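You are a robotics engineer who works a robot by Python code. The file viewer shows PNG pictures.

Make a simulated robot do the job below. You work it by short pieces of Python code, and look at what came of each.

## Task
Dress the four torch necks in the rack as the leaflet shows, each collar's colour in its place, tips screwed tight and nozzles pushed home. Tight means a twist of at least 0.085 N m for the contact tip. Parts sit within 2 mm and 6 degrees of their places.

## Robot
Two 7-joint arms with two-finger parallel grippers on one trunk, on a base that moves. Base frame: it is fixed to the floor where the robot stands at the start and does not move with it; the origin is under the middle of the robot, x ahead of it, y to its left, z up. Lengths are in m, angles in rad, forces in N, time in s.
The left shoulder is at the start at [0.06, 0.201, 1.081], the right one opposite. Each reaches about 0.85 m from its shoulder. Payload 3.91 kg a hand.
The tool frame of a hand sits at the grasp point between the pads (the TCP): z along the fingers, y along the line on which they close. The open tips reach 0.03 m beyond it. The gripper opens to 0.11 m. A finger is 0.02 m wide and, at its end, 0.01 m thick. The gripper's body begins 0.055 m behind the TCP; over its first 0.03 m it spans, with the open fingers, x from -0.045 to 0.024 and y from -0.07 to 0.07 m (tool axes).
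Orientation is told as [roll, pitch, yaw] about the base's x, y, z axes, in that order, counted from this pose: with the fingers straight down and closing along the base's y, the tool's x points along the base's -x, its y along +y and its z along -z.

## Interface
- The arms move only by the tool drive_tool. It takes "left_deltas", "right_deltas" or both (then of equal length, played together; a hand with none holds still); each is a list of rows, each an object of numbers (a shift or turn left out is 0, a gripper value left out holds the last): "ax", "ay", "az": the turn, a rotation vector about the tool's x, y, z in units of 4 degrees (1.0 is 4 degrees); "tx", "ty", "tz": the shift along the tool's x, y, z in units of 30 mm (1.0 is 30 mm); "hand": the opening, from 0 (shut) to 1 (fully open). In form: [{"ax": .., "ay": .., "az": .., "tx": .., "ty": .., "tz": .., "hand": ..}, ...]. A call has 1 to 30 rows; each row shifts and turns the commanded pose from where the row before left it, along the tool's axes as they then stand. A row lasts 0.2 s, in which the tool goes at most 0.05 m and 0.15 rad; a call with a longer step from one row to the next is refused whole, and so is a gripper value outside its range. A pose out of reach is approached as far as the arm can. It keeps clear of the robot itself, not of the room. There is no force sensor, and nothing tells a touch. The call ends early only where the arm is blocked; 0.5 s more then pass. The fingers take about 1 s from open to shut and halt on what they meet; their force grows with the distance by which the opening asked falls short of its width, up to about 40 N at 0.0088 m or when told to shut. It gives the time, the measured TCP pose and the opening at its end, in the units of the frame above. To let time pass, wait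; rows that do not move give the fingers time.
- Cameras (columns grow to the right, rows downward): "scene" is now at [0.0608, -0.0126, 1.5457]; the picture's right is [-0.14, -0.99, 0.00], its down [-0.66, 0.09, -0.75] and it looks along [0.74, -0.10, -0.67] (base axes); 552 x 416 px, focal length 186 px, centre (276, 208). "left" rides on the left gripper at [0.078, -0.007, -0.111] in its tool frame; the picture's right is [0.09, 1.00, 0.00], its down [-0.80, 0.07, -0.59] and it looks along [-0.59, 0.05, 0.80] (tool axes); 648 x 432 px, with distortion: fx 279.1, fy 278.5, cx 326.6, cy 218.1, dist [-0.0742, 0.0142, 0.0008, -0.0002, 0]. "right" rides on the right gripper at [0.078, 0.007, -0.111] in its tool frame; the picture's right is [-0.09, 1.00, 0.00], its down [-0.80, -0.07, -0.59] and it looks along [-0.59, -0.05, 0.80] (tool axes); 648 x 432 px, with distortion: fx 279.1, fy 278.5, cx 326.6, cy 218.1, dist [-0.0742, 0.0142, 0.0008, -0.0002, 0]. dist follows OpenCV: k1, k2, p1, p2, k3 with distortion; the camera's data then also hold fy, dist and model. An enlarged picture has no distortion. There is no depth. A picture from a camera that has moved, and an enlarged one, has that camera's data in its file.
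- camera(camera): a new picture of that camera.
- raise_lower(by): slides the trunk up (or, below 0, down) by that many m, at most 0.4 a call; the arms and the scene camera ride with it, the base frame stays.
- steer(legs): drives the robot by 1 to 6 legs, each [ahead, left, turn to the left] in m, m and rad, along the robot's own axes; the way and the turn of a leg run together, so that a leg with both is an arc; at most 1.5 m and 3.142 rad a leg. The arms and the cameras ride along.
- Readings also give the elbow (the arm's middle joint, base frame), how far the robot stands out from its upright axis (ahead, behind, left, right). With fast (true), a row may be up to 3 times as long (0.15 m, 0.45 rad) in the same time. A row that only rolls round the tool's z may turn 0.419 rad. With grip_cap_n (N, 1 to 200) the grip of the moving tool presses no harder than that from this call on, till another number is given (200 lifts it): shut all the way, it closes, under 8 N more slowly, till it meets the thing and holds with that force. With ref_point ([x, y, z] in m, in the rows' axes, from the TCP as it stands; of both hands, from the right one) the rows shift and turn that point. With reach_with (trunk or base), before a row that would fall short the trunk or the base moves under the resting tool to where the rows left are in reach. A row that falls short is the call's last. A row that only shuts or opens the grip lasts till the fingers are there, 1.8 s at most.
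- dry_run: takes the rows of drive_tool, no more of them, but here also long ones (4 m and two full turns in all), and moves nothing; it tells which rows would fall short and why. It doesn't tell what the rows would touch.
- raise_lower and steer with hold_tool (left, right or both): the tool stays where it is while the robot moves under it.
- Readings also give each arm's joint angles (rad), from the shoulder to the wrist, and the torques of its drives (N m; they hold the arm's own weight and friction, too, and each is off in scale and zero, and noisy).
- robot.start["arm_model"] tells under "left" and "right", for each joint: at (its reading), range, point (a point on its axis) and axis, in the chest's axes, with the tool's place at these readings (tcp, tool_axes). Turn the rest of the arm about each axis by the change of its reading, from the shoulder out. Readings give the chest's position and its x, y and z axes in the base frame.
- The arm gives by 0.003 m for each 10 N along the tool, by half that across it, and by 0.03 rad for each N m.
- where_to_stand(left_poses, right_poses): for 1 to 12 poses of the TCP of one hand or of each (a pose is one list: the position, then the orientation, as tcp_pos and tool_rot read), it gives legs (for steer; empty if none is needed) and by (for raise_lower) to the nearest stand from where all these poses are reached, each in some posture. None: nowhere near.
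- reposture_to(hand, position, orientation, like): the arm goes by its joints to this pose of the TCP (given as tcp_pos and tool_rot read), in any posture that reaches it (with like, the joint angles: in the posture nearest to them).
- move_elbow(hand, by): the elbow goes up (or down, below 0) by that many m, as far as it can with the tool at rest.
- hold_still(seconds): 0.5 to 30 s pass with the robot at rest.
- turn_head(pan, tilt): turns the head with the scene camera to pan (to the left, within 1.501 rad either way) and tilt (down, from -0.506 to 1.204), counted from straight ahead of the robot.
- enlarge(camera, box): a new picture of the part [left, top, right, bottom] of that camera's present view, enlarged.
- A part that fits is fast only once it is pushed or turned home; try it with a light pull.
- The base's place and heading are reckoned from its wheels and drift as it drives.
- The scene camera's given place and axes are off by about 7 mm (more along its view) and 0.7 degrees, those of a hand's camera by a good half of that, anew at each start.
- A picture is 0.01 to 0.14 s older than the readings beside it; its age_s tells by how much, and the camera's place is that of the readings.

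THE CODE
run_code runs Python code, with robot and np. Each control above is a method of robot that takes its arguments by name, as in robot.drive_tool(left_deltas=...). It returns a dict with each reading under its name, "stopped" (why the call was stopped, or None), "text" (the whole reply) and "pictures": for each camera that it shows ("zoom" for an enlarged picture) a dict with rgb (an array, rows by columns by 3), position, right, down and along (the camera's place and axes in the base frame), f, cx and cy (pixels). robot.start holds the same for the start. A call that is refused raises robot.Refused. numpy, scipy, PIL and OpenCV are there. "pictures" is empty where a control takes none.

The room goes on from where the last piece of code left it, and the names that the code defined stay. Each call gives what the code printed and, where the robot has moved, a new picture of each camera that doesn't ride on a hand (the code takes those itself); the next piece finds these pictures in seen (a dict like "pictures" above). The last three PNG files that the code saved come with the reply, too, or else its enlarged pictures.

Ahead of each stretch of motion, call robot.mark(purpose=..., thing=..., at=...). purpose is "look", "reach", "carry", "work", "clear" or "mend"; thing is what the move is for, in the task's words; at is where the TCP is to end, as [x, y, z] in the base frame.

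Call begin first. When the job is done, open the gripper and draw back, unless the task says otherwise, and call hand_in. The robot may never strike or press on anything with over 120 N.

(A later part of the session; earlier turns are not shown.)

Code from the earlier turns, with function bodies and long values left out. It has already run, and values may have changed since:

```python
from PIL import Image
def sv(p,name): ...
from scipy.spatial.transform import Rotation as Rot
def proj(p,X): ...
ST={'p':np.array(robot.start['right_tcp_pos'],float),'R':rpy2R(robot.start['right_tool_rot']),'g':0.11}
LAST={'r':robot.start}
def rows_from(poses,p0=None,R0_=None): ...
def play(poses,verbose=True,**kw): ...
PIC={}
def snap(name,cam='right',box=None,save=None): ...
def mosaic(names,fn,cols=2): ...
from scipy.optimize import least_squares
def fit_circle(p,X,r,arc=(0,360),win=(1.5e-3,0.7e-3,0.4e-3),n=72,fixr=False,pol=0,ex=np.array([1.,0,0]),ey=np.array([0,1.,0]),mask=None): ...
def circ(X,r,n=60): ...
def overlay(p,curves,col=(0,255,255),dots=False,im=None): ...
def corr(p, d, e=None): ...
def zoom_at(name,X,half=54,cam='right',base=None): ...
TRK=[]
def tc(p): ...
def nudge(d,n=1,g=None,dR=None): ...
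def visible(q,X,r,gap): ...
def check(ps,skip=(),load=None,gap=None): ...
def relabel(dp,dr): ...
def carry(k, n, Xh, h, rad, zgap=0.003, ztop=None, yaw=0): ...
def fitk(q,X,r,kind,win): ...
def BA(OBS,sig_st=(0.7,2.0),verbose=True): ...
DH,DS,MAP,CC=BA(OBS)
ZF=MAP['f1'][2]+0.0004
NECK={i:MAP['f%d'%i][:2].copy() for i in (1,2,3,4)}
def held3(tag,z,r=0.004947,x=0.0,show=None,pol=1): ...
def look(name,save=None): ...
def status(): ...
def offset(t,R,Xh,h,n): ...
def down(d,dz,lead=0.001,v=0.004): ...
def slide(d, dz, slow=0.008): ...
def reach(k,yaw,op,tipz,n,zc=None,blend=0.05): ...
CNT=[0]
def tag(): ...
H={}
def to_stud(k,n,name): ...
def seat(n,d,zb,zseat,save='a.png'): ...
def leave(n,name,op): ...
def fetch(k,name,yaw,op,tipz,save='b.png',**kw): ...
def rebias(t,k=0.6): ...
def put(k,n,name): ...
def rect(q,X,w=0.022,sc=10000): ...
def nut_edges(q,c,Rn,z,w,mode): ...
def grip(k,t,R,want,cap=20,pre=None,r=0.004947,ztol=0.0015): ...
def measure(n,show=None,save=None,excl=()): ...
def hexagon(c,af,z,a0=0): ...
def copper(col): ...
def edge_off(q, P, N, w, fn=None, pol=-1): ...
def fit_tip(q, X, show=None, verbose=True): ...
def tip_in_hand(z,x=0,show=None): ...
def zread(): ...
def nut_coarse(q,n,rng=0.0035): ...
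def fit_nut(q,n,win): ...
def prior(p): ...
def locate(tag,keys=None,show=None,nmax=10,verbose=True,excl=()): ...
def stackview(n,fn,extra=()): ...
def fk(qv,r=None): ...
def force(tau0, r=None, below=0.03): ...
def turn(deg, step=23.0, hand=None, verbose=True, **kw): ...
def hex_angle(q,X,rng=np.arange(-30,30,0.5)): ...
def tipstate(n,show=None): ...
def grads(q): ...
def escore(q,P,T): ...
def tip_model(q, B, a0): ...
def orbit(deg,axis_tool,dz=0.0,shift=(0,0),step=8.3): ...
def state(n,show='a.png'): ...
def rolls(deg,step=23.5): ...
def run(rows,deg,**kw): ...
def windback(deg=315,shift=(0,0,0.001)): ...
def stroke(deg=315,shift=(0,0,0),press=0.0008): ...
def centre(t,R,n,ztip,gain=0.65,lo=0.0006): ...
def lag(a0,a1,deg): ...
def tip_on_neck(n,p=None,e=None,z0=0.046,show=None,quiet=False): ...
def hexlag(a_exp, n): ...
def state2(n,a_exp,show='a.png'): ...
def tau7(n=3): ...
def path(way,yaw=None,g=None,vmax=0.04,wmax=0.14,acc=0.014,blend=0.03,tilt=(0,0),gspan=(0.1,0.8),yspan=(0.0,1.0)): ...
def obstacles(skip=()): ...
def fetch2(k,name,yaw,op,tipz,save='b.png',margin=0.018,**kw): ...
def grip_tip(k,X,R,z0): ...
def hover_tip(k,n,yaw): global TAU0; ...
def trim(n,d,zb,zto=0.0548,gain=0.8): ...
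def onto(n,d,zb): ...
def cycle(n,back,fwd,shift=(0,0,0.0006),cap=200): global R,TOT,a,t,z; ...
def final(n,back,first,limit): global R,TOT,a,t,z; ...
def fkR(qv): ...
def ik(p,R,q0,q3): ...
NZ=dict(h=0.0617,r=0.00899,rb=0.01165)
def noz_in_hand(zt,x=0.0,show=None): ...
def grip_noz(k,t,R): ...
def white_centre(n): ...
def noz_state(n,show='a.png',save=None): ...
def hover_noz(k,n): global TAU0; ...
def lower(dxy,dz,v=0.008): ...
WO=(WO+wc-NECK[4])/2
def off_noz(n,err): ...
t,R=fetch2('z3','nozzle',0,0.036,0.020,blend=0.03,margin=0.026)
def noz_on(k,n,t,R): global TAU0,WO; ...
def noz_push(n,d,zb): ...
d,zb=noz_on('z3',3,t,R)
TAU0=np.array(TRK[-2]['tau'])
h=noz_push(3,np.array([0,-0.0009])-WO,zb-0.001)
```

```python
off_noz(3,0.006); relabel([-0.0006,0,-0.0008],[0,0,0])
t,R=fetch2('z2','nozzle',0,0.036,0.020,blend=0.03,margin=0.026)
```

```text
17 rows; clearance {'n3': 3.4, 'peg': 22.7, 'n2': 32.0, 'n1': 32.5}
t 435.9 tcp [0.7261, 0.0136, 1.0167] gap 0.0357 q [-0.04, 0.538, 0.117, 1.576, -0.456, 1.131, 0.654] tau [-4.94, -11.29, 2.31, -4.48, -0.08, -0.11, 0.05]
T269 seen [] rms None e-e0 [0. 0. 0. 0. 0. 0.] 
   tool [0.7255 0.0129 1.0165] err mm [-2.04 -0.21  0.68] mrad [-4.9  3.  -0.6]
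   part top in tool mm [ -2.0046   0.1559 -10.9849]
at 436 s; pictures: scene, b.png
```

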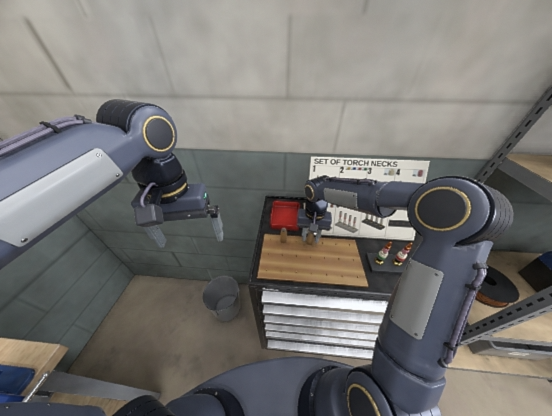

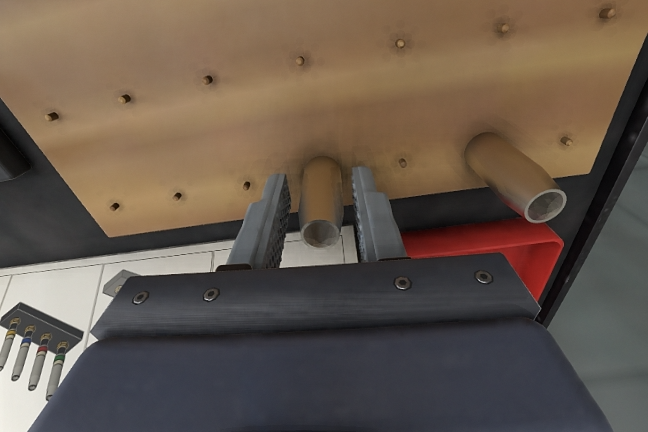

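```python
def grip_noz(k,t,R):
    zt=float(t[2]-MAP[k][2]); Xt,Xb=noz_in_hand(zt,float((R.T@(MAP[k]-t))[0]))
    d=R@np.array([0.6*Xt[0] if abs(Xt[0])>0.0015 else 0,0.6*(Xt[1]+0.0003) if abs(Xt[1]+0.0003)>0.0008 else 0,0])
    ps=nudge(d,g=0.031); ps.append((ps[-1][0],ps[-1][1],0.0)); play(ps,grip_cap_n=200)
    g=tag(); look(g); Xt,Xb=noz_in_hand(zt,Xt[0]*0.3)
    q=tc(PIC['T%03d_z'%CNT[0]]); f=fit_circle(q,Xt,NZ['r'],win=(0.4e-3,0.3e-3)); o=q['position']; Xs=o+(f['X']-o)*NZ['r']/f['r']
    X=0.75*Xs+0.25*Xt if np.linalg.norm(Xs-Xt)<0.003 else Xt; H.update(k=k,zt=float(X[2]),X=X,h=NZ['h'])
def noz_on(k,n,t,R):
    global WO,TAU0
    grip_noz(k,t,R); d,zb,Xt,Xb=hover_noz(k,n); wc,im=white_centre(n); WO=np.clip(wc-NECK[n],-0.0005,0.0005)
    assert np.linalg.norm(d)<0.005
    lower((d+WO)*0.6,zb-ZF-0.0485); d,zb,Xt,Xb=noz_state(n)
    TAU0=np.array(LAST['r']['right_joint torques']); print('off the insulator mm',np.round((d+WO)*1e3,2)); return d,zb
d,zb=noz_on('z2',2,t,R)
```

```text
nozzle top [ -2.58   0.15 -10.98] r 9.0 by size [ -2.49   0.17 -11.08] foot [-2.8   0.57 50.72] med 0.016 0.025
t 436.8 tcp [0.7259, 0.0135, 1.0175] gap 0.0226 q [-0.04, 0.539, 0.117, 1.573, -0.457, 1.129, 0.651] tau [-4.72, -11.96, 2.28, -4.67, 0.05, -0.04, 0.03]
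nozzle top [ -1.01  -0.42 -10.98] r 9.0 by size [ -0.95  -0.41 -11.04] foot [-0.95 -0.12 50.72] med 0.018 0.017
14 rows; clearance {'peg': -6.0, 'n1': 18.8, 'n3': 32.2, 'z1': 83.3}
t 440.0 tcp [0.6764, -0.2792, 1.1356] gap 0.0226 q [0.361, 0.091, -0.119, 1.491, -0.307, 1.401, -0.159] tau [-2.58, -9.28, 1.8, -5.67, -0.09, -0.08, 0.07]
T273 seen ['n2', 'n1', 'n3', 'n4'] rms 0.5 e-e0 [-0.1 -0.4  0.4 -0.4 -0.  -0. ] 
   tool [ 0.6765 -0.2802  1.1357] err mm [-1.05  0.39 -0.52] mrad [-5.9  2.1 -0.2]
nozzle top [ -0.98  -0.36 -11.02] r 8.99 by size [ -1.01  -0.36 -10.99] foot [-0.97 -0.14 50.68] med 0.014 0.013
   foot over flange mm 77.48 to go xy mm [ 1.15 -0.36] force [-0. -0. -0.]
   insulator off pin mm [0.33 0.59] 0.013
t 441.6 tcp [0.6775, -0.2812, 1.1087] gap 0.0226 q [0.375, 0.108, -0.131, 1.553, -0.305, 1.318, -0.159] tau [-2.69, -9.46, 1.79, -5.7, -0.06, -0.07, 0.06]
T276 seen ['n2', 'n1', 'n3', 'n4'] rms 0.54 e-e0 [-0.8  0.7  0.4  0.4  0.4  0.4] 
   tool [ 0.677  -0.2803  1.1086] err mm [-1.4   0.14  1.32] mrad [-4.2  1.2 -0.7]
nozzle top [ -0.98  -0.36 -11.02] r 8.99 by size [ -0.97  -0.36 -11.04] foot [-0.99 -0.15 50.68] med 0.011 0.011
   foot over flange mm 50.34 to go xy mm [ 0.55 -0.27] force [ 0.  -0.1 -0.3]
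off the insulator mm [0.88 0.23]
at 442 s; pictures: scene, b.png, a.png
```

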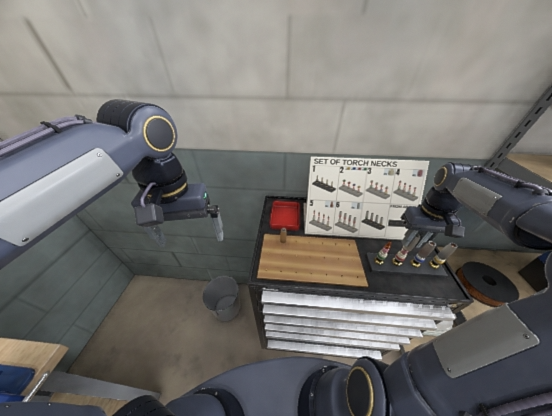

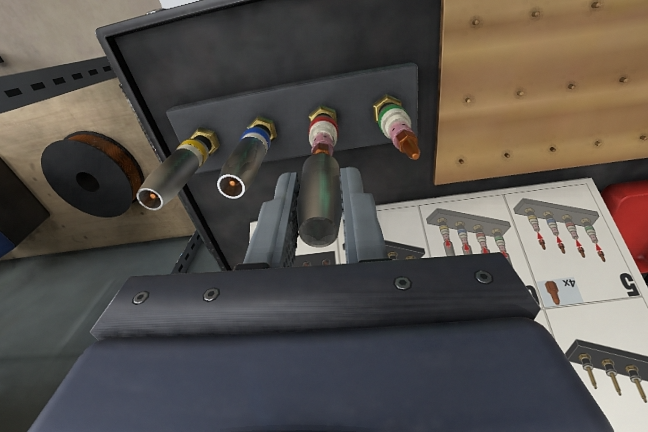

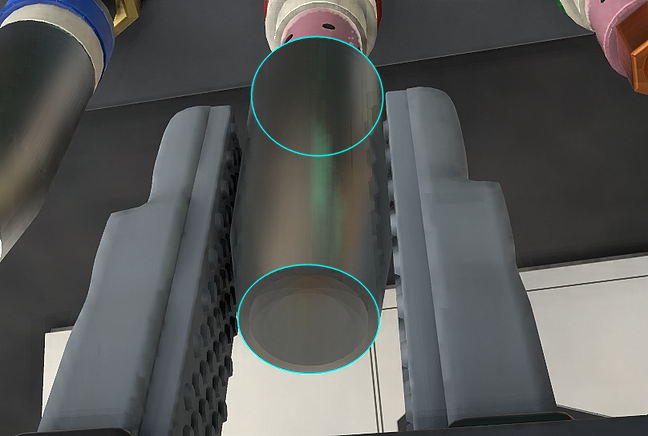

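```python
def noz_home(n,d,zb):
    lower((d+WO)*0.6,zb-ZF-0.037,v=0.005); d,zb,Xt,Xb=noz_state(n); F_=force(TAU0,below=0.05)
    assert zb-ZF<0.0415 and np.linalg.norm(d+WO)<0.001
    return noz_push(n,d+np.clip(F_[:2]*0.0003,-0.001,0.001),zb-max(F_[2],0)*0.0003)
h=noz_home(2,d,zb); print(h)
```

```text
t 442.9 tcp [0.6793, -0.2807, 1.0931] gap 0.0225 q [0.384, 0.127, -0.136, 1.574, -0.304, 1.274, -0.161] tau [-2.55, -9.16, 1.42, -5.45, -0.05, -0.11, 0.04]
T278 seen ['n2', 'n1', 'n3', 'n4'] rms 0.14 e-e0 [-0.1  0.2  0.2 -0.  -0.   0.2] 
   tool [ 0.6798 -0.2808  1.0933] err mm [ 0.84 -0.45 -0.59] mrad [-3.9  2.9 -0.6]
nozzle top [ -0.99  -0.33 -11.02] r 8.99 by size [ -1.    -0.33 -11.01] foot [-0.98 -0.16 50.68] med 0.016 0.018
   foot over flange mm 35.09 to go xy mm [-2.13  0.18] force [-0.1  0.1  1.2]
Traceback (most recent call last):
  File "code126", line 5, in <module>
    h=noz_home(2,d,zb); print(h)
  File "code126", line 3, in noz_home
    assert zb-ZF<0.0415 and np.linalg.norm(d+WO)<0.001
           ^^^^^^^^^^^^^^^^^^^^^^^^^^^^^^^^^^^^^^^^^^^
AssertionError
at 443 s; pictures: scene, a.png
```

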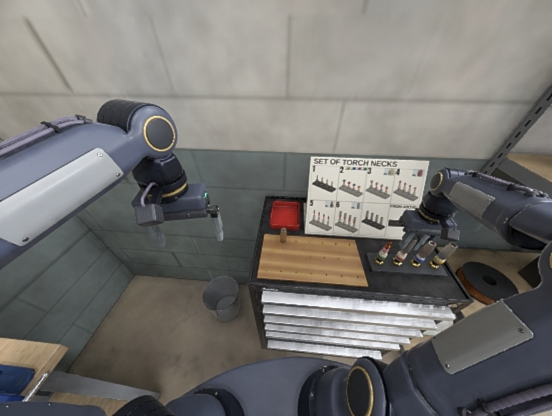

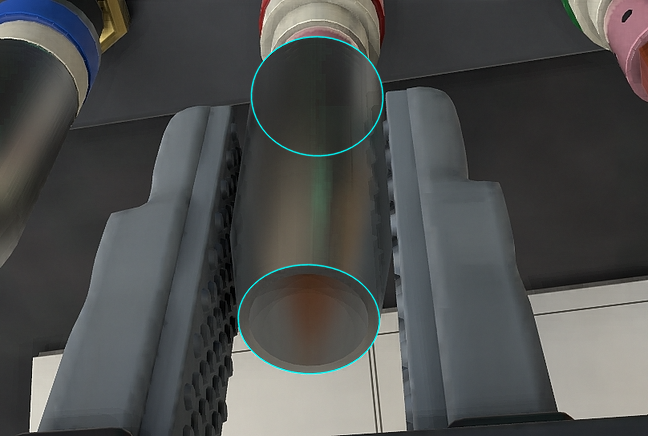

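```python
e=(d if False else None)
d,zb,Xt,Xb=noz_state(2); e=(d+WO*0.7)*0.7
play(nudge([e[0]/2,e[1]/2,-0.0002])+nudge([e[0],e[1],-0.0006]))
d,zb,Xt,Xb=noz_state(2); print(np.round((d+WO)*1e3,2))
if np.linalg.norm(d+WO*0.7)<0.0009: print(noz_push(2,d,zb))
```

```text
T280 seen ['n2', 'n1', 'n3', 'n4'] rms 0.35 e-e0 [-0.1  0.2  0.3 -0.  -0.   0. ] 
   tool [ 0.6798 -0.2807  1.0934] err mm [ 0.83 -0.41 -0.52] mrad [-3.9  2.9 -0.7]
nozzle top [ -0.99  -0.33 -11.02] r 8.99 by size [ -0.99  -0.33 -11.02] foot [-0.98 -0.16 50.68] med 0.016 0.019
   foot over flange mm 35.17 to go xy mm [-2.12  0.13] force [-0.1  0.1  1.2]
t 443.4 tcp [0.6775, -0.2801, 1.0934] gap 0.0225 q [0.384, 0.12, -0.136, 1.587, -0.305, 1.264, -0.159] tau [-2.18, -9.26, 1.32, -4.08, -0.01, 0.63, 0.05]
T282 seen ['n2', 'n3', 'n1', 'n4'] rms 0.35 e-e0 [ 0.2  0.3 -0.2  0.2 -0.1 -0.1] 
   tool [ 0.6782 -0.2805  1.0931] err mm [ 0.51 -0.55 -0.2 ] mrad [-5.1 -5.8 -0.4]
nozzle top [ -0.99  -0.33 -11.02] r 8.99 by size [ -1.03  -0.33 -10.97] foot [-0.98 -0.14 50.68] med 0.014 0.022
   foot over flange mm 34.89 to go xy mm [-0.92 -0.03] force [ 2.8 -0.6  1.7]
[-0.59  0.47]
t 445.6 tcp [0.6754, -0.2808, 1.0796] gap 0.0227 q [0.389, 0.127, -0.143, 1.623, -0.311, 1.215, -0.152] tau [-1.94, 0.05, 1.14, 0.53, 1.05, -0.51, -0.12]
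T284 seen ['n2', 'n1', 'n3', 'n4'] rms 0.34 e-e0 [-0.3  0.6  0.   0.2  0.2  0.1] 
   tool [ 0.6746 -0.2803  1.0797] err mm [-2.7  -0.62 11.45] mrad [-11.1  -8.9  -5.9]
nozzle top [ -1.04  -0.7  -11.02] r 9.06 by size [ -0.42  -0.62 -11.78] foot [-2.28  0.32 50.68] med 0.057 0.03
   foot over flange mm 21.46 to go xy mm [ 1.15 -0.36] force [-2.7 -3.9 23.8]
0.021461871729145487
at 446 s; pictures: scene, a.png, c.png
```

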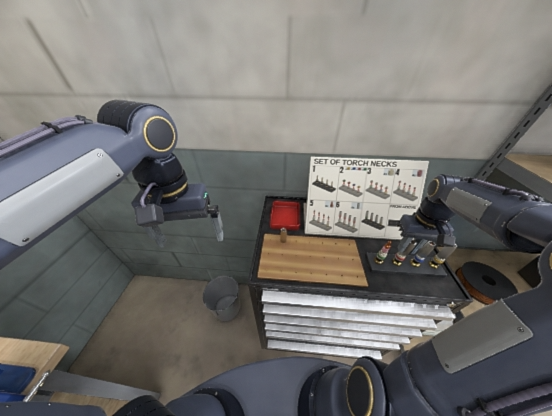

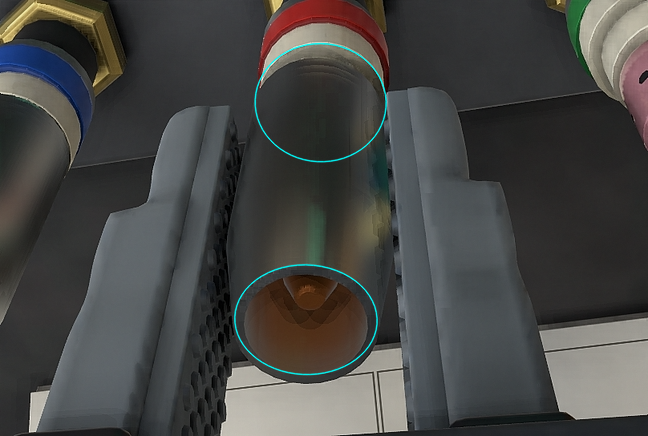

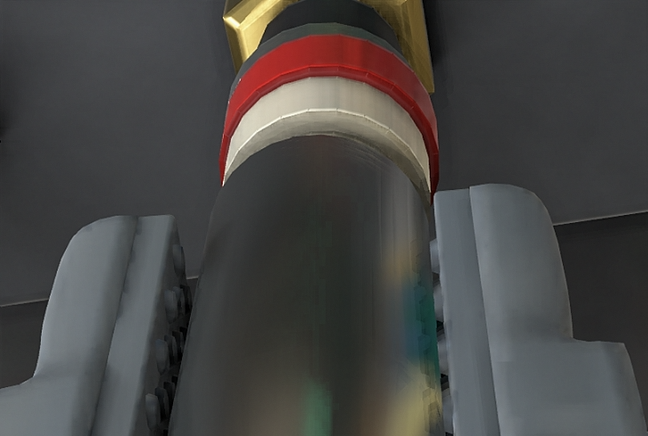

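```python
g=tag(); p=look(g,'a.png'); t,R=locate(g)
print(force(TAU0,below=0.05))
```

```text
T286 seen ['n2', 'n1', 'n3', 'n4'] rms 0.15 e-e0 [-0.3  0.6 -0.   0.3  0.2  0.1] 
   tool [ 0.6746 -0.2804  1.0797] err mm [-2.71 -0.67 11.41] mrad [-11.   -8.9  -5.9]
[-2.7 -3.9 23.8]
at 446 s; pictures: a.png
```

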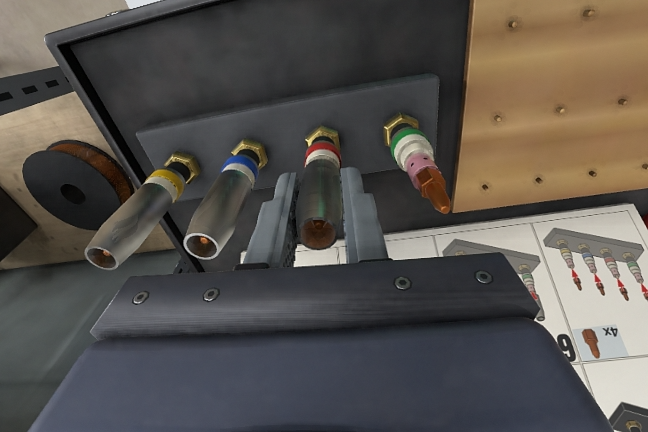

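```python
p=snap('V',box=[260,120,390,270]); sv(p,'a.png')
p=snap('V2',box=[285,130,360,190]); sv(p,'b.png')
p=snap('V3',box=[280,200,360,260]); sv(p,'c.png')
```

```text
at 446 s; pictures: a.png, b.png, c.png
```

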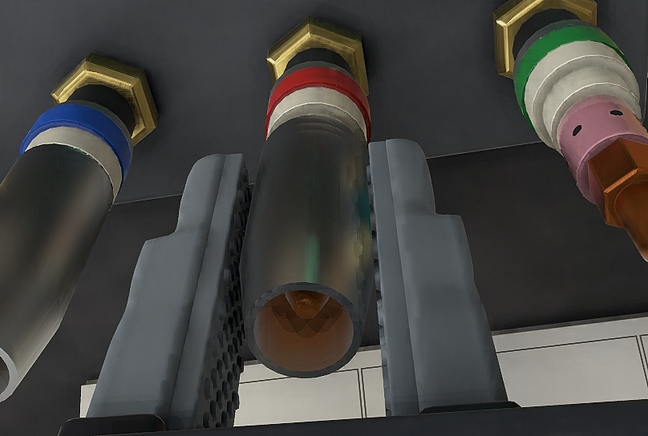

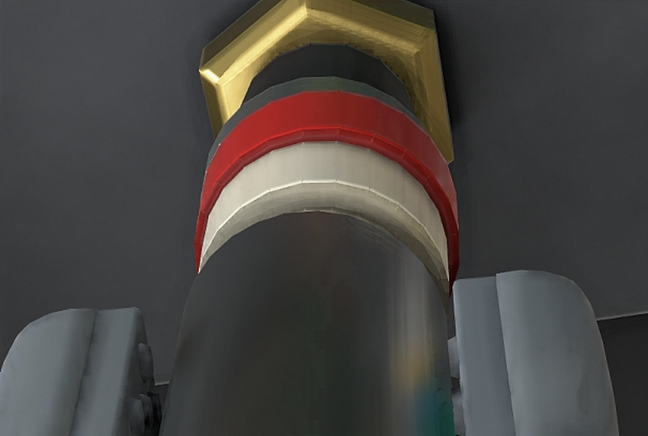

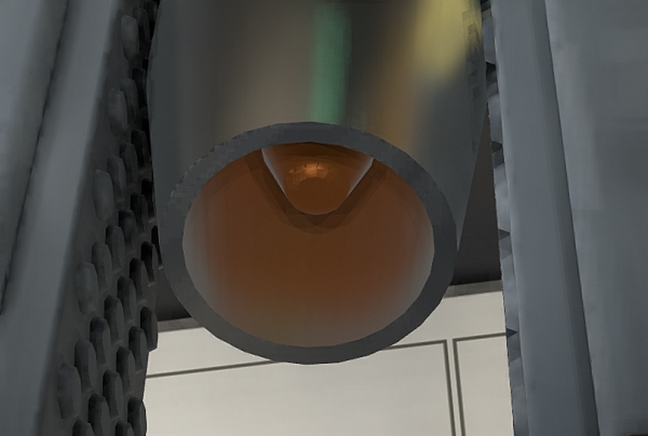

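```python
def noz_top(X0,show=None):
    g=tag(); q=tc(snap(g+'_z',box=[270,185,370,270])); 
    fo=fit_circle(q,X0,NZ['r'],win=(2.5e-3,1.2e-3,0.6e-3)); fo=fit_circle(q,fo['X'],fo['r'],win=(0.5e-3,0.3e-3))
    o=q['position']; Xs=o+(fo['X']-o)*NZ['r']/fo['r']
    print('top',np.round(fo['X']*1e3,2),'r',round(fo['r']*1e3,2),'by size',np.round(Xs*1e3,2),'med',round(fo['med'],3))
    if show: Image.fromarray(overlay(q,[circ(fo['X'],fo['r'])])).save(show)
    return Xs,q
q=tc(PIC['V3'])
# seed from picture: rim centre about (310,242)
def ray_z(q,uv,z):
    d=np.array(q['along'])+np.array(q['right'])*(uv[0]-q['cx'])/q['f']+np.array(q['down'])*(uv[1]-q['cy'])/q['f']
    return q['position']+d*(z-q['position'][2])/d[2]
X0=ray_z(q,(309,238),-0.016); print(X0*1e3)
Xs,q=noz_top(X0,'a.png')
print('top in world',t+R@Xs, (t+R@Xs)[2]-ZF, (t+R@Xs)[:2]-NECK[2])
```

```text
[  3.0339  -0.0564 -16.    ]
top [  2.28  -0.4  -16.  ] r 9.28 by size [  4.71  -0.05 -18.92] med 0.074
top in world [ 0.6697 -0.2802  1.0985] 0.09095426372121351 [-0.0088  0.0007]
at 446 s; pictures: a.png
```

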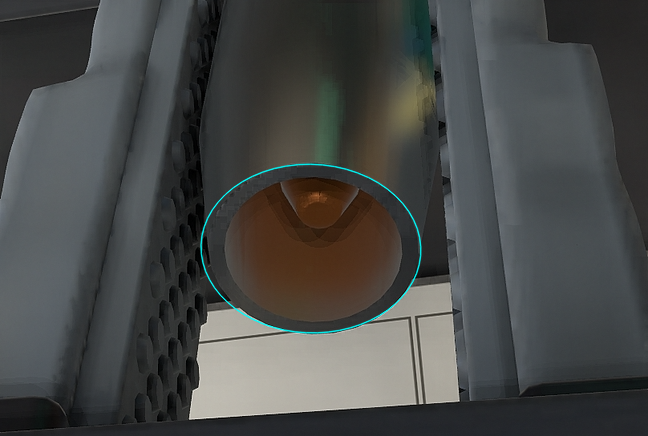

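```python
def rim3d(q,X0,r,tilt0=(0,0),show=None):
    x=np.r_[X0,tilt0]
    def fr(x):
        Rr=Rot.from_rotvec([x[3],x[4],0]).as_matrix(); return Rr
    for win in [(1.0e-3,),(0.5e-3,),(0.3e-3,)]:
        Rr=fr(x); f=fit_circle(q,x[:3],r,win=win,ex=Rr[:,0],ey=Rr[:,1],fixr=False,n=120)
        uv=proj(q,f['E'])
        D=np.array(q['along'])[None]+np.outer((uv[:,0]-q['cx'])/q['f'],q['right'])+np.outer((uv[:,1]-q['cy'])/q['f'],q['down'])
        def res(x):
            nrm=fr(x)[:,2]; s=((x[:3]-q['position'])@nrm)/(D@nrm); P=q['position']+D*s[:,None]
            return (np.linalg.norm(P-x[:3],axis=1)-r)*1e3
        s=least_squares(res,x,loss='cauchy',f_scale=0.05,x_scale=[1e-3]*3+[0.02]*2); x=s.x
    Rr=fr(x); print('rim',np.round(x[:3]*1e3,2),'tilt deg',np.round(np.degrees(x[3:]),1),'med',round(float(np.median(np.abs(s.fun))),3))
    return x[:3],Rr
Xr,Rr=rim3d(q,Xs,NZ['r'])
th=np.linspace(0,2*np.pi,60); cc=lambda X,r,Rr: X+r*(np.outer(np.cos(th),Rr[:,0])+np.outer(np.sin(th),Rr[:,1]))
Xb=Xr+Rr[:,2]*NZ['h']
qq=tc(PIC['V'])
Image.fromarray(overlay(qq,[cc(Xr,NZ['r'],Rr),cc(Xb,NZ['rb'],Rr)])).save('a.png')
print('top',(t+R@Xr)-np.r_[NECK[2],ZF],'foot',(t+R@Xb)-np.r_[NECK[2],ZF])
```

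```text
rim [  1.35  -0.33 -14.84] tilt deg [-0.1 -4.3] med 0.017
top [-0.0054  0.0004  0.0869] foot [-0.0003 -0.0002  0.0254]
at 446 s; pictures: a.png
```

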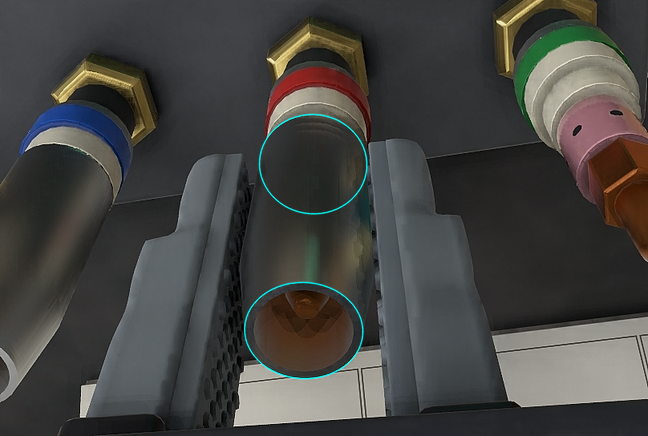

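```python
robot.mark(purpose='mend',thing='nozzle',at=[*NECK[2],1.082])
play(nudge([0,0,0.0125],n=4))
def noz_pose(n,X0,tilt0=(0,0),show='a.png'):
    g=tag(); look(g); t,R=locate(g)
    q=tc(snap(g+'_z',box=[270,175,370,265]))
    f=fit_circle(q,X0,NZ['r'],win=(2.5e-3,1.2e-3,0.6e-3))
    Xr,Rr=rim3d(q,f['X'],NZ['r'],tilt0); Xb=Xr+Rr[:,2]*NZ['h']
    qq=tc(snap(g+'_v',box=[260,120,390,270]))
    fb=fit_circle(qq,Xb,NZ['rb'],arc=(-55,65),win=(1.2e-3,0.6e-3,0.35e-3),fixr=True,ex=Rr[:,0],ey=Rr[:,1])
    Image.fromarray(overlay(qq,[cc(Xr,NZ['r'],Rr),cc(fb['X'],NZ['rb'],Rr)])).save(show)
    O=np.r_[NECK[n],ZF]; print('top',np.round((t+R@Xr-O)*1e3,2),'foot by rim',np.round((t+R@Xb-O)*1e3,2),'foot fit',np.round((t+R@fb['X']-O)*1e3,2),'force',force(TAU0,below=0.05))
    return t,R,Xr,fb['X'],Rr
t,R,Xr,Xb,Rr=noz_pose(2,Xr,(0,np.radians(-4)))
```

```text
t 446.7 tcp [0.6759, -0.2811, 1.0797] gap 0.0226 q [0.389, 0.129, -0.145, 1.616, -0.307, 1.23, -0.157] tau [-3.3, -9.04, 2.53, -5.53, 0.39, -0.57, -0.03]
T288 seen ['n2', 'n3', 'n1', 'n4'] rms 0.21 e-e0 [-0.6  0.8  0.2  0.4  0.3 -0.1] 
   tool [ 0.6752 -0.2807  1.0796] err mm [-2.1  -0.93 -1.15] mrad [-5.9  3.5 -2.8]
rim [  1.38  -0.34 -14.89] tilt deg [-0.  -4.4] med 0.019
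top [-4.62  0.06 86.92] foot by rim [-0.14 -0.28 25.38] foot fit [-0.03 -0.25 25.39] force [-2.2 -1.5  1.6]
at 447 s; pictures: scene, a.png
```

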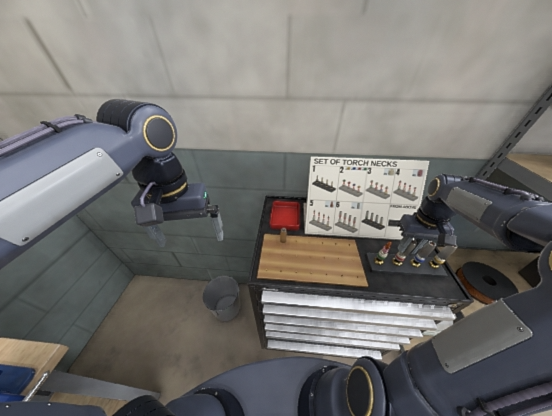

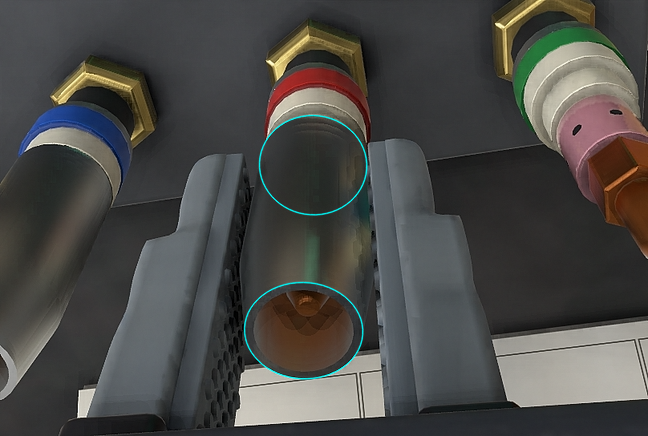

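```python
Fw=t+R@Xb; ax=(R@(Xr-Xb)); ax/=np.linalg.norm(ax); rv=np.cross(ax,[0,0,1.]); print(np.degrees(rv))
ps=[]
for k in range(1,6):
    s=k/5; dR=Rot.from_rotvec(rv*s).as_matrix()
    ps.append((Fw+dR@(ST['p']-Fw)+np.array([-0.0007,-0.0001,0.0022])*min(1,s*1.5),dR@ST['R'],None))
print(robot.dry_run(right_deltas=rows_from(ps))['text'])
robot.mark(purpose='mend',thing='nozzle',at=list(ps[-1][0]))
play(ps)
t,R,Xr,Xb,Rr=noz_pose(2,Xr,(0,np.radians(-4)))
```

```text
[ 0.2904  4.2669 -0.    ]
every row is in reach
t 447.9 tcp [0.6774, -0.2793, 1.0798] gap 0.0226 q [0.386, 0.176, -0.143, 1.555, -0.307, 1.316, -0.161] tau [-4.43, -12.02, 3.27, -7.86, 0.91, -0.15, -0.03]
T289 seen ['n2', 'n1', 'n3', 'n4'] rms 0.51 e-e0 [ 0.  -0.5  0.1 -0.4 -0.1 -0.4] 
   tool [ 0.6783 -0.2806  1.0807] err mm [-1.88 -0.55 -2.25] mrad [-7.7  1.2  2.2]
rim [-5.5  -2.04 -6.27] tilt deg [  2.5 -10.4] med 0.046
top [ 5.75 -1.66 78.92] foot by rim [12.24 -4.53 17.63] foot fit [11.91 -5.02 17.62] force [-1.3 -3.5 -7.8]
at 448 s; pictures: scene, a.png
```

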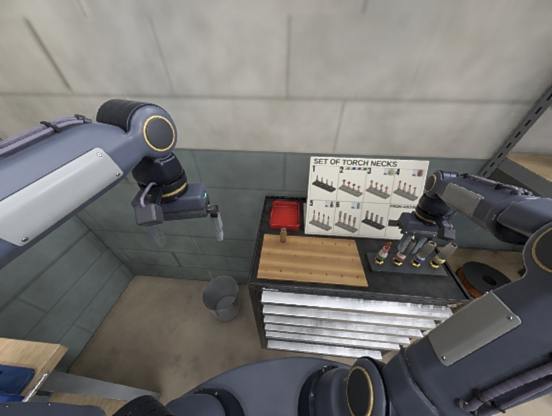

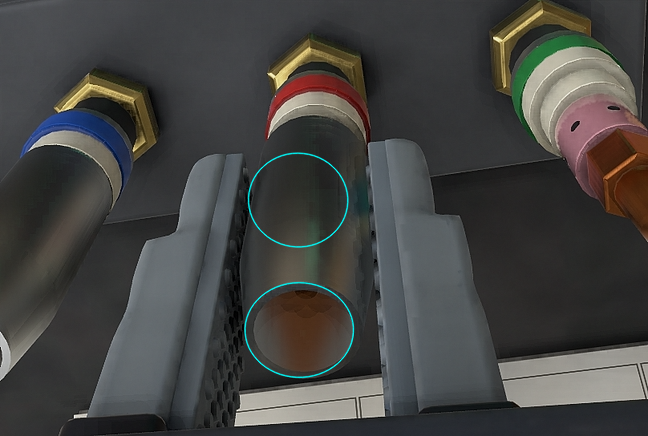

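```python
Xr=np.array([1.38,-0.34,-14.89])*1e-3; Rr=Rot.from_rotvec([0,np.radians(-4.35),0]).as_matrix(); Xb=Xr+Rr[:,2]*NZ['h']
def noz_pose2(n,show='a.png',lk=True):
    g=tag(); look(g); t,R=locate(g)
    qq=tc(snap(g+'_v',box=[260,120,390,270]))
    fo=fit_circle(qq,Xr,NZ['r'],win=(0.5e-3,0.3e-3),fixr=True,ex=Rr[:,0],ey=Rr[:,1])
    fb=fit_circle(qq,Xb,NZ['rb'],arc=(-55,65),win=(0.8e-3,0.5e-3,0.35e-3),fixr=True,ex=Rr[:,0],ey=Rr[:,1])
    Image.fromarray(overlay(qq,[cc(fo['X'],NZ['r'],Rr),cc(fb['X'],NZ['rb'],Rr)])).save(show)
    O=np.r_[NECK[n],ZF]; print('in hand shift',np.round((fo['X']-Xr)*1e3,2),np.round((fb['X']-Xb)*1e3,2),'\ntop',np.round((t+R@fo['X']-O)*1e3,2),'foot',np.round((t+R@fb['X']-O)*1e3,2),'force',force(TAU0,below=0.05))
    return t,R,t+R@fo['X']-O,t+R@fb['X']-O
t,R,Tp,Ft=noz_pose2(2)
sv(snap('V2',box=[285,130,360,190]),'b.png')
```

```text
T290 seen ['n2', 'n1', 'n3', 'n4'] rms 0.52 e-e0 [ 0.  -0.5  0.2 -0.4 -0.1 -0.4] 
   tool [ 0.6783 -0.2806  1.0807] err mm [-1.88 -0.53 -2.25] mrad [-7.7  1.2  2.2]
in hand shift [0.03 0.   0.  ] [-0.11  0.11 -0.01] 
top [-0.49  0.06 88.04] foot [-0.33  0.01 26.34] force [-1.3 -3.5 -7.8]
at 448 s; pictures: a.png, b.png
```

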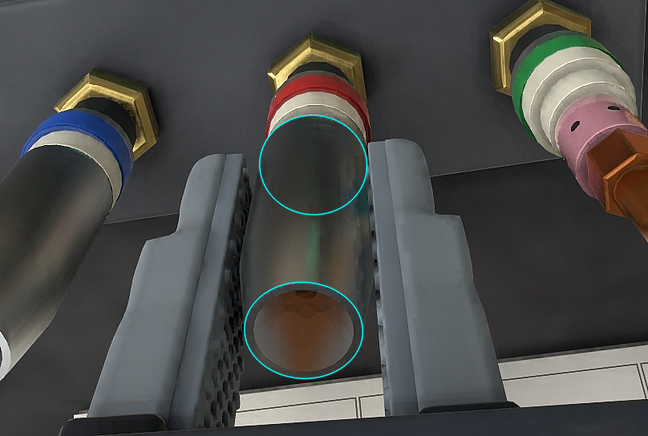

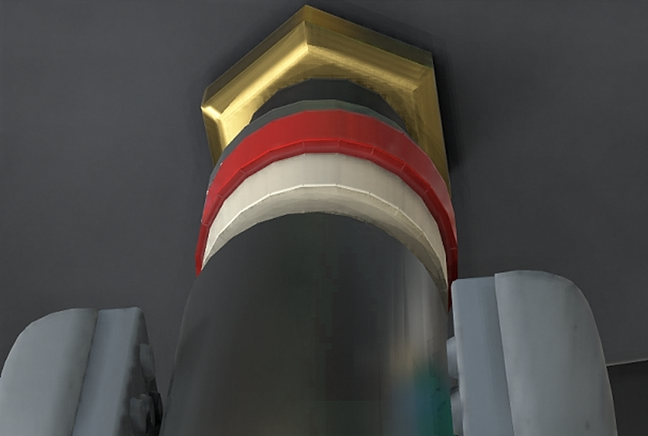

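```python
robot.mark(purpose='work',thing='nozzle',at=[*NECK[2],1.0715])
play(nudge([0,0,-0.0095],n=5))
t,R,Tp,Ft=noz_pose2(2)
sv(snap('V2',box=[285,130,360,190]),'b.png')
```

```text
t 449.2 tcp [0.6773, -0.2792, 1.0797] gap 0.0226 q [0.386, 0.182, -0.145, 1.553, -0.309, 1.312, -0.159] tau [-1.78, -4.53, 0.88, -1.68, 0.62, -0.75, -0.05]
T291 seen ['n2', 'n3', 'n4'] rms 0.53 e-e0 [ 0.1 -0.6  0.5 -0.3 -0.2 -0.7] 
   tool [ 0.6781 -0.2805  1.0807] err mm [-2.12 -0.43  7.33] mrad [-9.7 -2.2  1.4]
in hand shift [ 0.03 -0.01  0.  ] [-0.11  0.08 -0.01] 
top [-0.79  0.18 88.11] foot [-0.42 -0.01 26.41] force [-1.9 -2.  15.4]
at 449 s; pictures: scene, a.png, b.png
```

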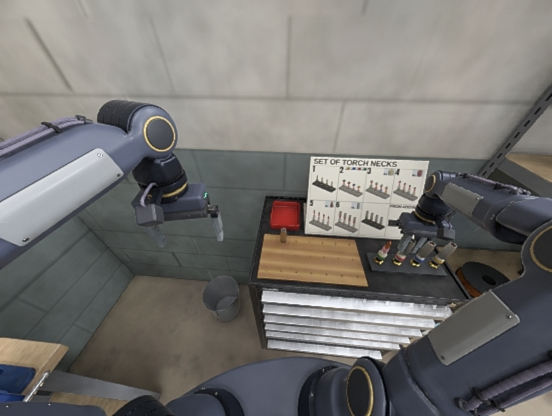

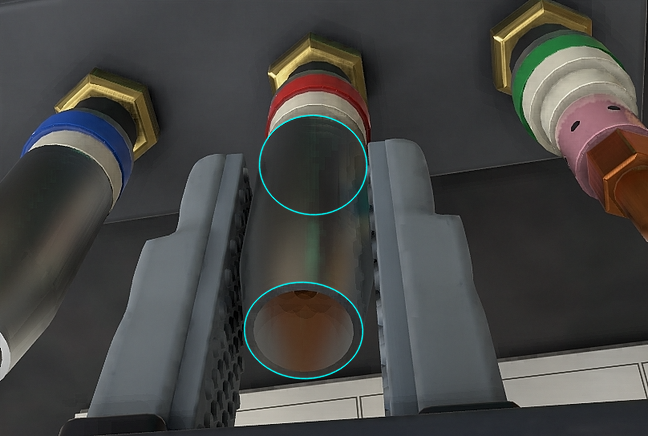

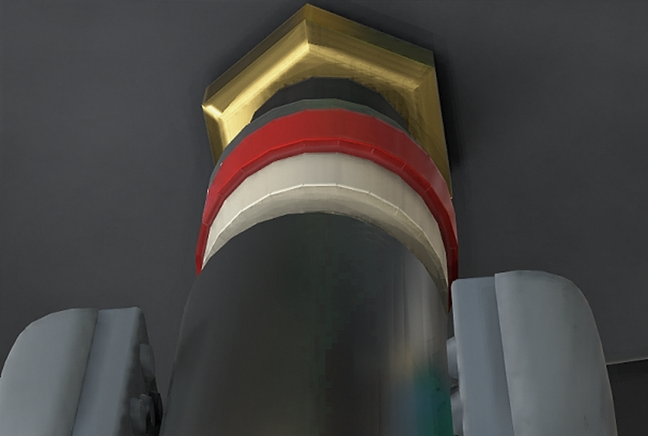

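```python
e=PIC['cur']['e']; ims=[]
def shoulder(n,r=None,z=0.017,span=75):
    X=np.r_[NECK[n],ZF+z]; g=tag(); q=corr(zoom_at(g+'_s',X),DH,PIC['cur']['e']); d=X-q['position']; az=np.degrees(np.arctan2(d[1],d[0]))
    f=fit_circle(q,X,r or 0.0117,arc=(az+180-span,az+180+span),win=(0.8e-3,0.5e-3,0.3e-3),fixr=r is not None,n=160)
    print(n,'shoulder',np.round((f['X']-X)[:2]*1e3,2),'r',round(f['r']*1e3,2),'med',round(f['med'],3)); return f,q
for n in (1,2,3):
    f,q=shoulder(n); ims.append(overlay(q,[f['E']],dots=True))
for n in (1,2,3): shoulder(n,0.0117)
wc,im=white_centre(1); ims.append(im)
mosaic(ims,'a.png',2)
```

```text
1 shoulder [-0.02  0.4 ] r 11.77 med 0.031
2 shoulder [0.62 0.41] r 11.52 med 0.023
3 shoulder [ 0.52 -0.14] r 11.67 med 0.021
1 shoulder [-0.09  0.36] r 11.7 med 0.031
2 shoulder [0.81 0.39] r 11.7 med 0.043
3 shoulder [ 0.55 -0.16] r 11.7 med 0.022
   insulator off pin mm [-0.54  0.06] 0.026
at 449 s; pictures: a.png
```

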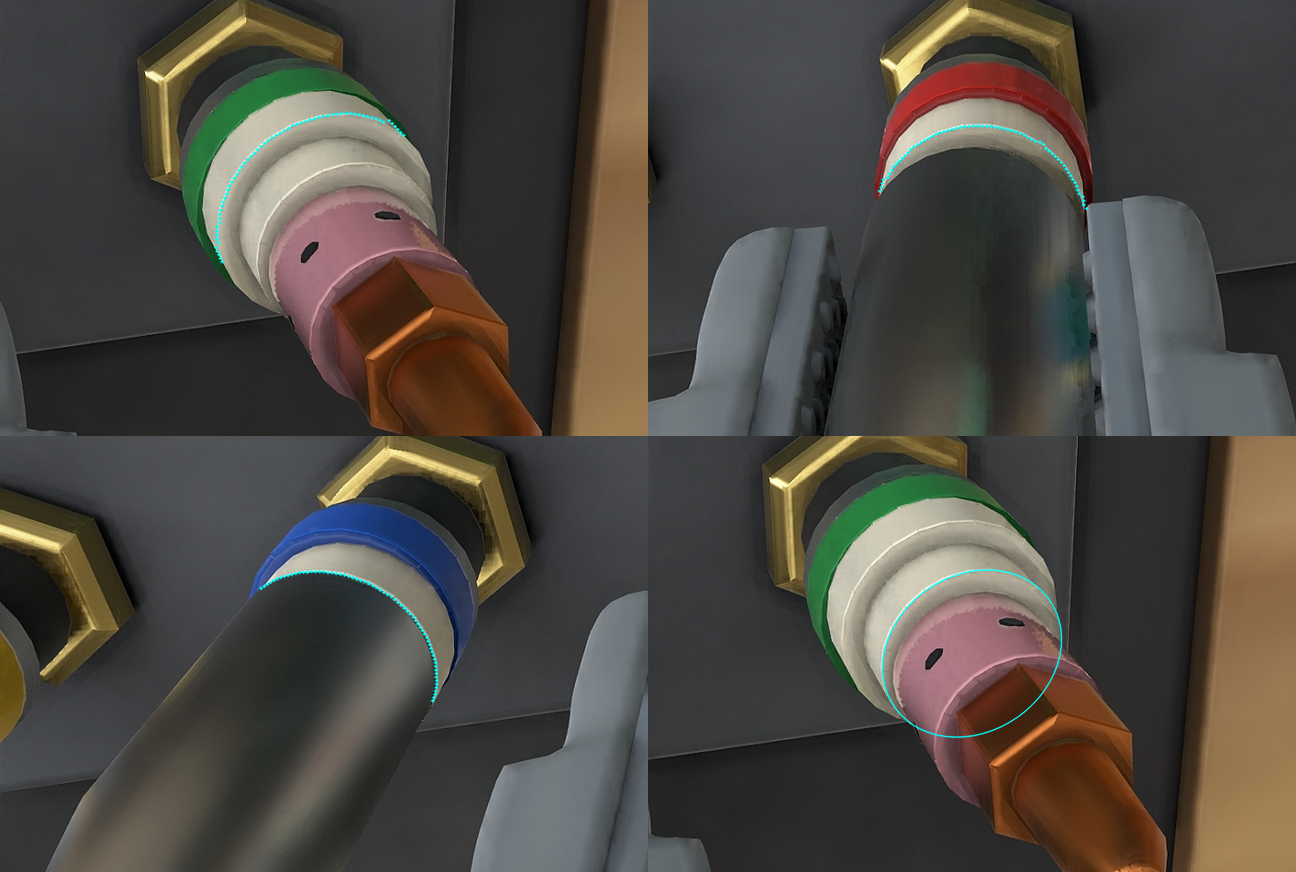

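```python
robot.mark(purpose='mend',thing='nozzle',at=[NECK[2][0]+0.0005,NECK[2][1]+0.0005,1.081])
play(nudge([0,0,0.007],n=2)+nudge([0.0005,0.0002,0.008])+nudge([0.001,0.0003,0.008]))
t,R,Tp,Ft=noz_pose2(2); _=shoulder(2,0.0117)
sv(snap('V2',box=[285,130,360,190]),'b.png')
```

```text
t 450.1 tcp [0.6776, -0.2792, 1.0798] gap 0.0226 q [0.384, 0.182, -0.145, 1.55, -0.307, 1.321, -0.159] tau [-4.9, -10.72, 3.29, -5.91, 0.72, -0.45, 0.07]
T299 seen ['n2', 'n3', 'n1', 'n4'] rms 0.52 e-e0 [ 0.4 -0.1  0.3 -0.2 -0.3 -0.3] 
   tool [ 0.6785 -0.2806  1.0806] err mm [-2.73 -0.81 -0.83] mrad [-7.6  4.3  0.6]
in hand shift [ 0.04 -0.01  0.  ] [-0.11  0.14 -0.01] 
top [-0.3   0.07 87.95] foot [-0.33  0.06 26.25] force [-1.9 -3.  -2.2]
2 shoulder [0.84 0.35] r 11.7 med 0.038
at 450 s; pictures: scene, a.png, b.png
```

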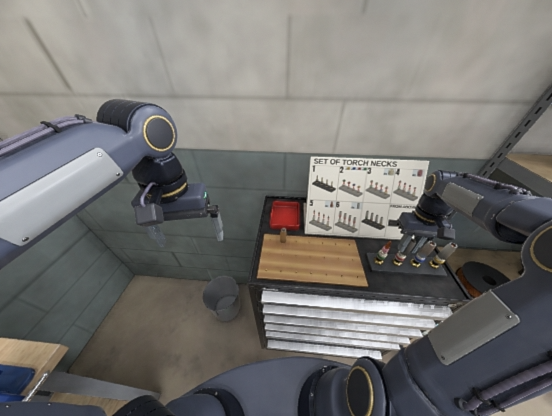

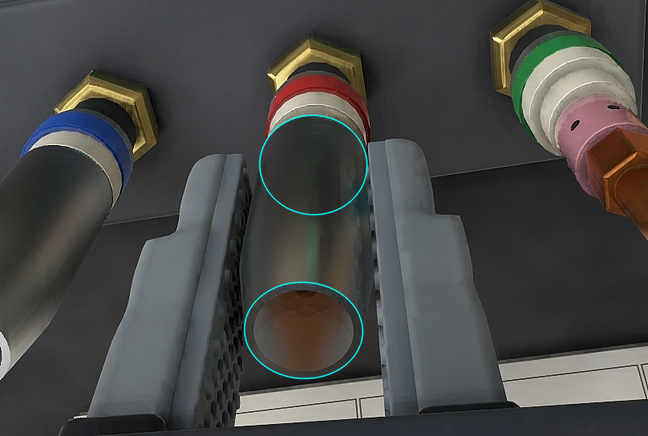

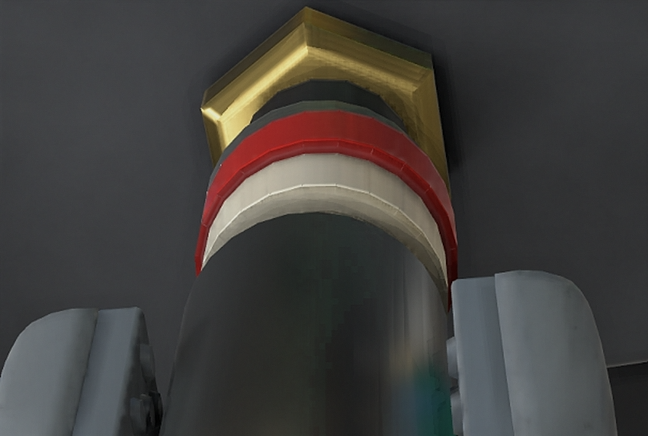

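```python
for e_ in TRK[-24:]:
    if 'tv' in e_:
        r_={'right_joint angles':e_['q'],'right_joint torques':e_['tau']}
        print(e_['name'],'tool',np.round(e_['tv'],4),'err',np.round((e_['tv']-e_['cmd'])*1e3,1),'tcp-cmd',np.round((np.array(e_['tcp'])-e_['cmd'])*1e3,1),'rot',np.round(Rot.from_matrix(e_['Rv']@e_['Rc'].T).as_rotvec()*1e3,0),'tau',np.round(e_['tau'],2),force(TAU0,r_,0.05))
print(TAU0)
```

```text
T248 tool [ 0.6852 -0.4002  1.089 ] err [-2.7  1.9  5. ] tcp-cmd [-2.9  1.6  6.2] rot [ 0. -0. -7.] tau [-1.98 -8.27  0.4  -2.65  0.   -0.16  0.06] [0.1 0.1 7.3]
T250 tool [ 0.6855 -0.4002  1.084 ] err [-2.4  1.8  4. ] tcp-cmd [-2.7  1.9  4.3] rot [ 1. -1. -7.] tau [-1.97 -8.78  0.45 -3.07 -0.01 -0.17  0.03] [0.1 0.1 6. ]
T252 tool [ 0.686  -0.4001  1.075 ] err [-2.  2.  7.] tcp-cmd [-2.9  2.3  7.1] rot [-1. -2. -7.] tau [-1.92 -6.89  0.62 -2.4   0.08 -0.1   0.08] [ 0.  -0.3  8.9]
T254 tool [ 0.686  -0.4     1.0749] err [-2.   2.   9.4] tcp-cmd [-2.9  2.3  9.6] rot [-1. -3. -9.] tau [-1.59 -4.21  0.67 -0.01  0.52  0.01  0.  ] [-0.4 -1.9 15.6]
T256 tool [ 0.7329 -0.0863  1.0143] err [-1.1  0.3 -1.5] tcp-cmd [-1.8  1.7 -2.4] rot [-2. -0. -4.] tau [ -4.92 -11.27   2.16  -5.19   0.02   0.06   0.04] [ 1.  -0.4 -3.1]
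T258 tool [ 0.7343 -0.0871  1.0151] err [-0.9 -0.4 -0.8] tcp-cmd [-0.1  0.3 -0.9] rot [-1.  3.  1.] tau [ -3.93 -11.92   2.    -5.17   0.08  -0.06  -0.01] [ 0.7 -0.5 -2.7]
T260 tool [ 0.6815 -0.3419  1.1335] err [-0.5 -1.6 -0.9] tcp-cmd [-0.5 -1.7 -1. ] rot [-1.  3.  2.] tau [ -2.55 -10.77   1.22  -5.84  -0.05  -0.12   0.05] [ 0.   0.2 -1.1]
T263 tool [ 0.682  -0.3383  1.1049] err [-0.6  0.4 -1.6] tcp-cmd [-1.2  1.4 -1.6] rot [-2.  3.  1.] tau [ -2.91 -10.82   1.39  -5.67  -0.06  -0.12   0.02] [ 0.   0.1 -1.1]
T265 tool [ 0.6818 -0.3398  1.0955] err [-0.8 -0.3  0.5] tcp-cmd [-1.6  0.2 -0.7] rot [-7.  0.  0.] tau [-3.01 -8.88  1.83 -4.62  0.59  0.23  0.02] [ 0.4 -2.6  1.7]
T267 tool [ 0.682  -0.3403  1.0738] err [-0.7 -0.2  6.9] tcp-cmd [-0.1  0.9  8.1] rot [-5. -5.  1.] tau [-0.97 -3.13  0.32 -0.14  0.37  0.24 -0.04] [ 0.7 -1.7 17.1]
T269 tool [0.7255 0.0129 1.0165] err [-2.  -0.2  0.7] tcp-cmd [-1.4  0.5  0.9] rot [-5.  3. -1.] tau [ -4.94 -11.29   2.31  -4.48  -0.08  -0.11   0.05] [ 0.5 -0.3 -1.6]
T273 tool [ 0.6765 -0.2802  1.1357] err [-1.   0.4 -0.5] tcp-cmd [-1.1  1.3 -0.7] rot [-6.  2. -0.] tau [-2.58 -9.28  1.8  -5.67 -0.09 -0.08  0.07] [-0.   0.1  0.3]
T276 tool [ 0.677  -0.2803  1.1086] err [-1.4  0.1  1.3] tcp-cmd [-0.9 -0.7  1.4] rot [-4.  1. -1.] tau [-2.69 -9.46  1.79 -5.7  -0.06 -0.07  0.06] [-0. -0. -0.]
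T278 tool [ 0.6798 -0.2808  1.0933] err [ 0.8 -0.5 -0.6] tcp-cmd [ 0.3 -0.4 -0.8] rot [-4.  3. -1.] tau [-2.55 -9.16  1.42 -5.45 -0.05 -0.11  0.04] [-0.1  0.1  1.2]
T280 tool [ 0.6798 -0.2807  1.0934] err [ 0.8 -0.4 -0.5] tcp-cmd [ 0.3 -0.4 -0.8] rot [-4.  3. -1.] tau [-2.55 -9.16  1.42 -5.45 -0.05 -0.11  0.04] [-0.1  0.1  1.2]
T282 tool [ 0.6782 -0.2805  1.0931] err [ 0.5 -0.6 -0.2] tcp-cmd [-0.1 -0.1  0.1] rot [-5. -6. -0.] tau [-2.18 -9.26  1.32 -4.08 -0.01  0.63  0.05] [ 2.8 -0.6  1.7]
T284 tool [ 0.6746 -0.2803  1.0797] err [-2.7 -0.6 11.4] tcp-cmd [-1.9 -1.1 11.4] rot [-11.  -9.  -6.] tau [-1.94  0.05  1.14  0.53  1.05 -0.51 -0.12] [-2.7 -3.9 23.8]
T286 tool [ 0.6746 -0.2804  1.0797] err [-2.7 -0.7 11.4] tcp-cmd [-1.9 -1.1 11.4] rot [-11.  -9.  -6.] tau [-1.94  0.05  1.14  0.53  1.05 -0.51 -0.12] [-2.7 -3.9 23.8]
T288 tool [ 0.6752 -0.2807  1.0796] err [-2.1 -0.9 -1.2] tcp-cmd [-1.4 -1.4 -1. ] rot [-6.  3. -3.] tau [-3.3  -9.04  2.53 -5.53  0.39 -0.57 -0.03] [-2.2 -1.5  1.6]
T289 tool [ 0.6783 -0.2806  1.0807] err [-1.9 -0.5 -2.2] tcp-cmd [-2.8  0.8 -3.1] rot [-8.  1.  2.] tau [ -4.43 -12.02   3.27  -7.86   0.91  -0.15  -0.03] [-1.3 -3.5 -7.8]
T290 tool [ 0.6783 -0.2806  1.0807] err [-1.9 -0.5 -2.2] tcp-cmd [-2.8  0.8 -3.1] rot [-8.  1.  2.] tau [ -4.43 -12.02   3.27  -7.86   0.91  -0.15  -0.03] [-1.3 -3.5 -7.8]
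T291 tool [ 0.6781 -0.2805  1.0807] err [-2.1 -0.4  7.3] tcp-cmd [-2.9  0.9  6.3] rot [-10.  -2.   1.] tau [-1.78 -4.53  0.88 -1.68  0.62 -0.75 -0.05] [-1.9 -2.  15.4]
T299 tool [ 0.6785 -0.2806  1.0806] err [-2.7 -0.8 -0.8] tcp-cmd [-3.6  0.6 -1.6] rot [-8.  4.  1.] tau [ -4.9  -10.72   3.29  -5.91   0.72  -0.45   0.07] [-1.9 -3.  -2.2]
[-2.69 -9.46  1.79 -5.7  -0.06 -0.07  0.06]
at 450 s; pictures: none, as the robot has not moved
```

```python
def twist(n,deg,d,N):
    C=np.r_[NECK[n],0]+np.r_[(ST['p']-t)[:2],0]; ps=[]
    for k in range(1,N+1):
        s=k/N; dR=Rot.from_rotvec([0,0,np.radians(deg)*s]).as_matrix()
        ps.append((C+dR@(ST['p']-C)+np.array(d)*min(1,2*s),dR@ST['R'],None))
    return ps
robot.mark(purpose='work',thing='nozzle',at=[*NECK[2],1.0715])
ps=twist(2,-14,[0.0005,0,-0.0065],7); print(check(ps,skip=('z2',)) if 0 else '', robot.dry_run(right_deltas=rows_from(ps))['text'])
play(ps)
t,R,Tp,Ft=noz_pose2(2); _=shoulder(2,0.0117)
sv(snap('V2',box=[285,130,360,190]),'b.png')
```

```text
every row is in reach
t 451.8 tcp [0.68, -0.2808, 1.077] gap 0.0225 q [0.377, 0.19, -0.171, 1.543, -0.278, 1.314, 0.052] tau [-4.45, -7.35, 2.39, -4.66, 0.99, -0.6, 0.1]
T301 seen ['n2', 'n1', 'n3', 'n4'] rms 0.6 e-e0 [-0.4  0.3  0.9 -0.   0.1  0.5] 
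   tool [ 0.68   -0.2806  1.0782] err mm [-1.82 -0.83  3.29] mrad [-4.7  4.3 10.8]
in hand shift [-0.11  0.   -0.01] [0.02 0.05 0.  ] 
top [ 1.26  0.07 85.57] foot [ 1.04  0.15 23.87] force [-2.5 -3.7  4.7]
2 shoulder [0.79 0.28] r 11.7 med 0.045
at 452 s; pictures: scene, a.png, b.png
```

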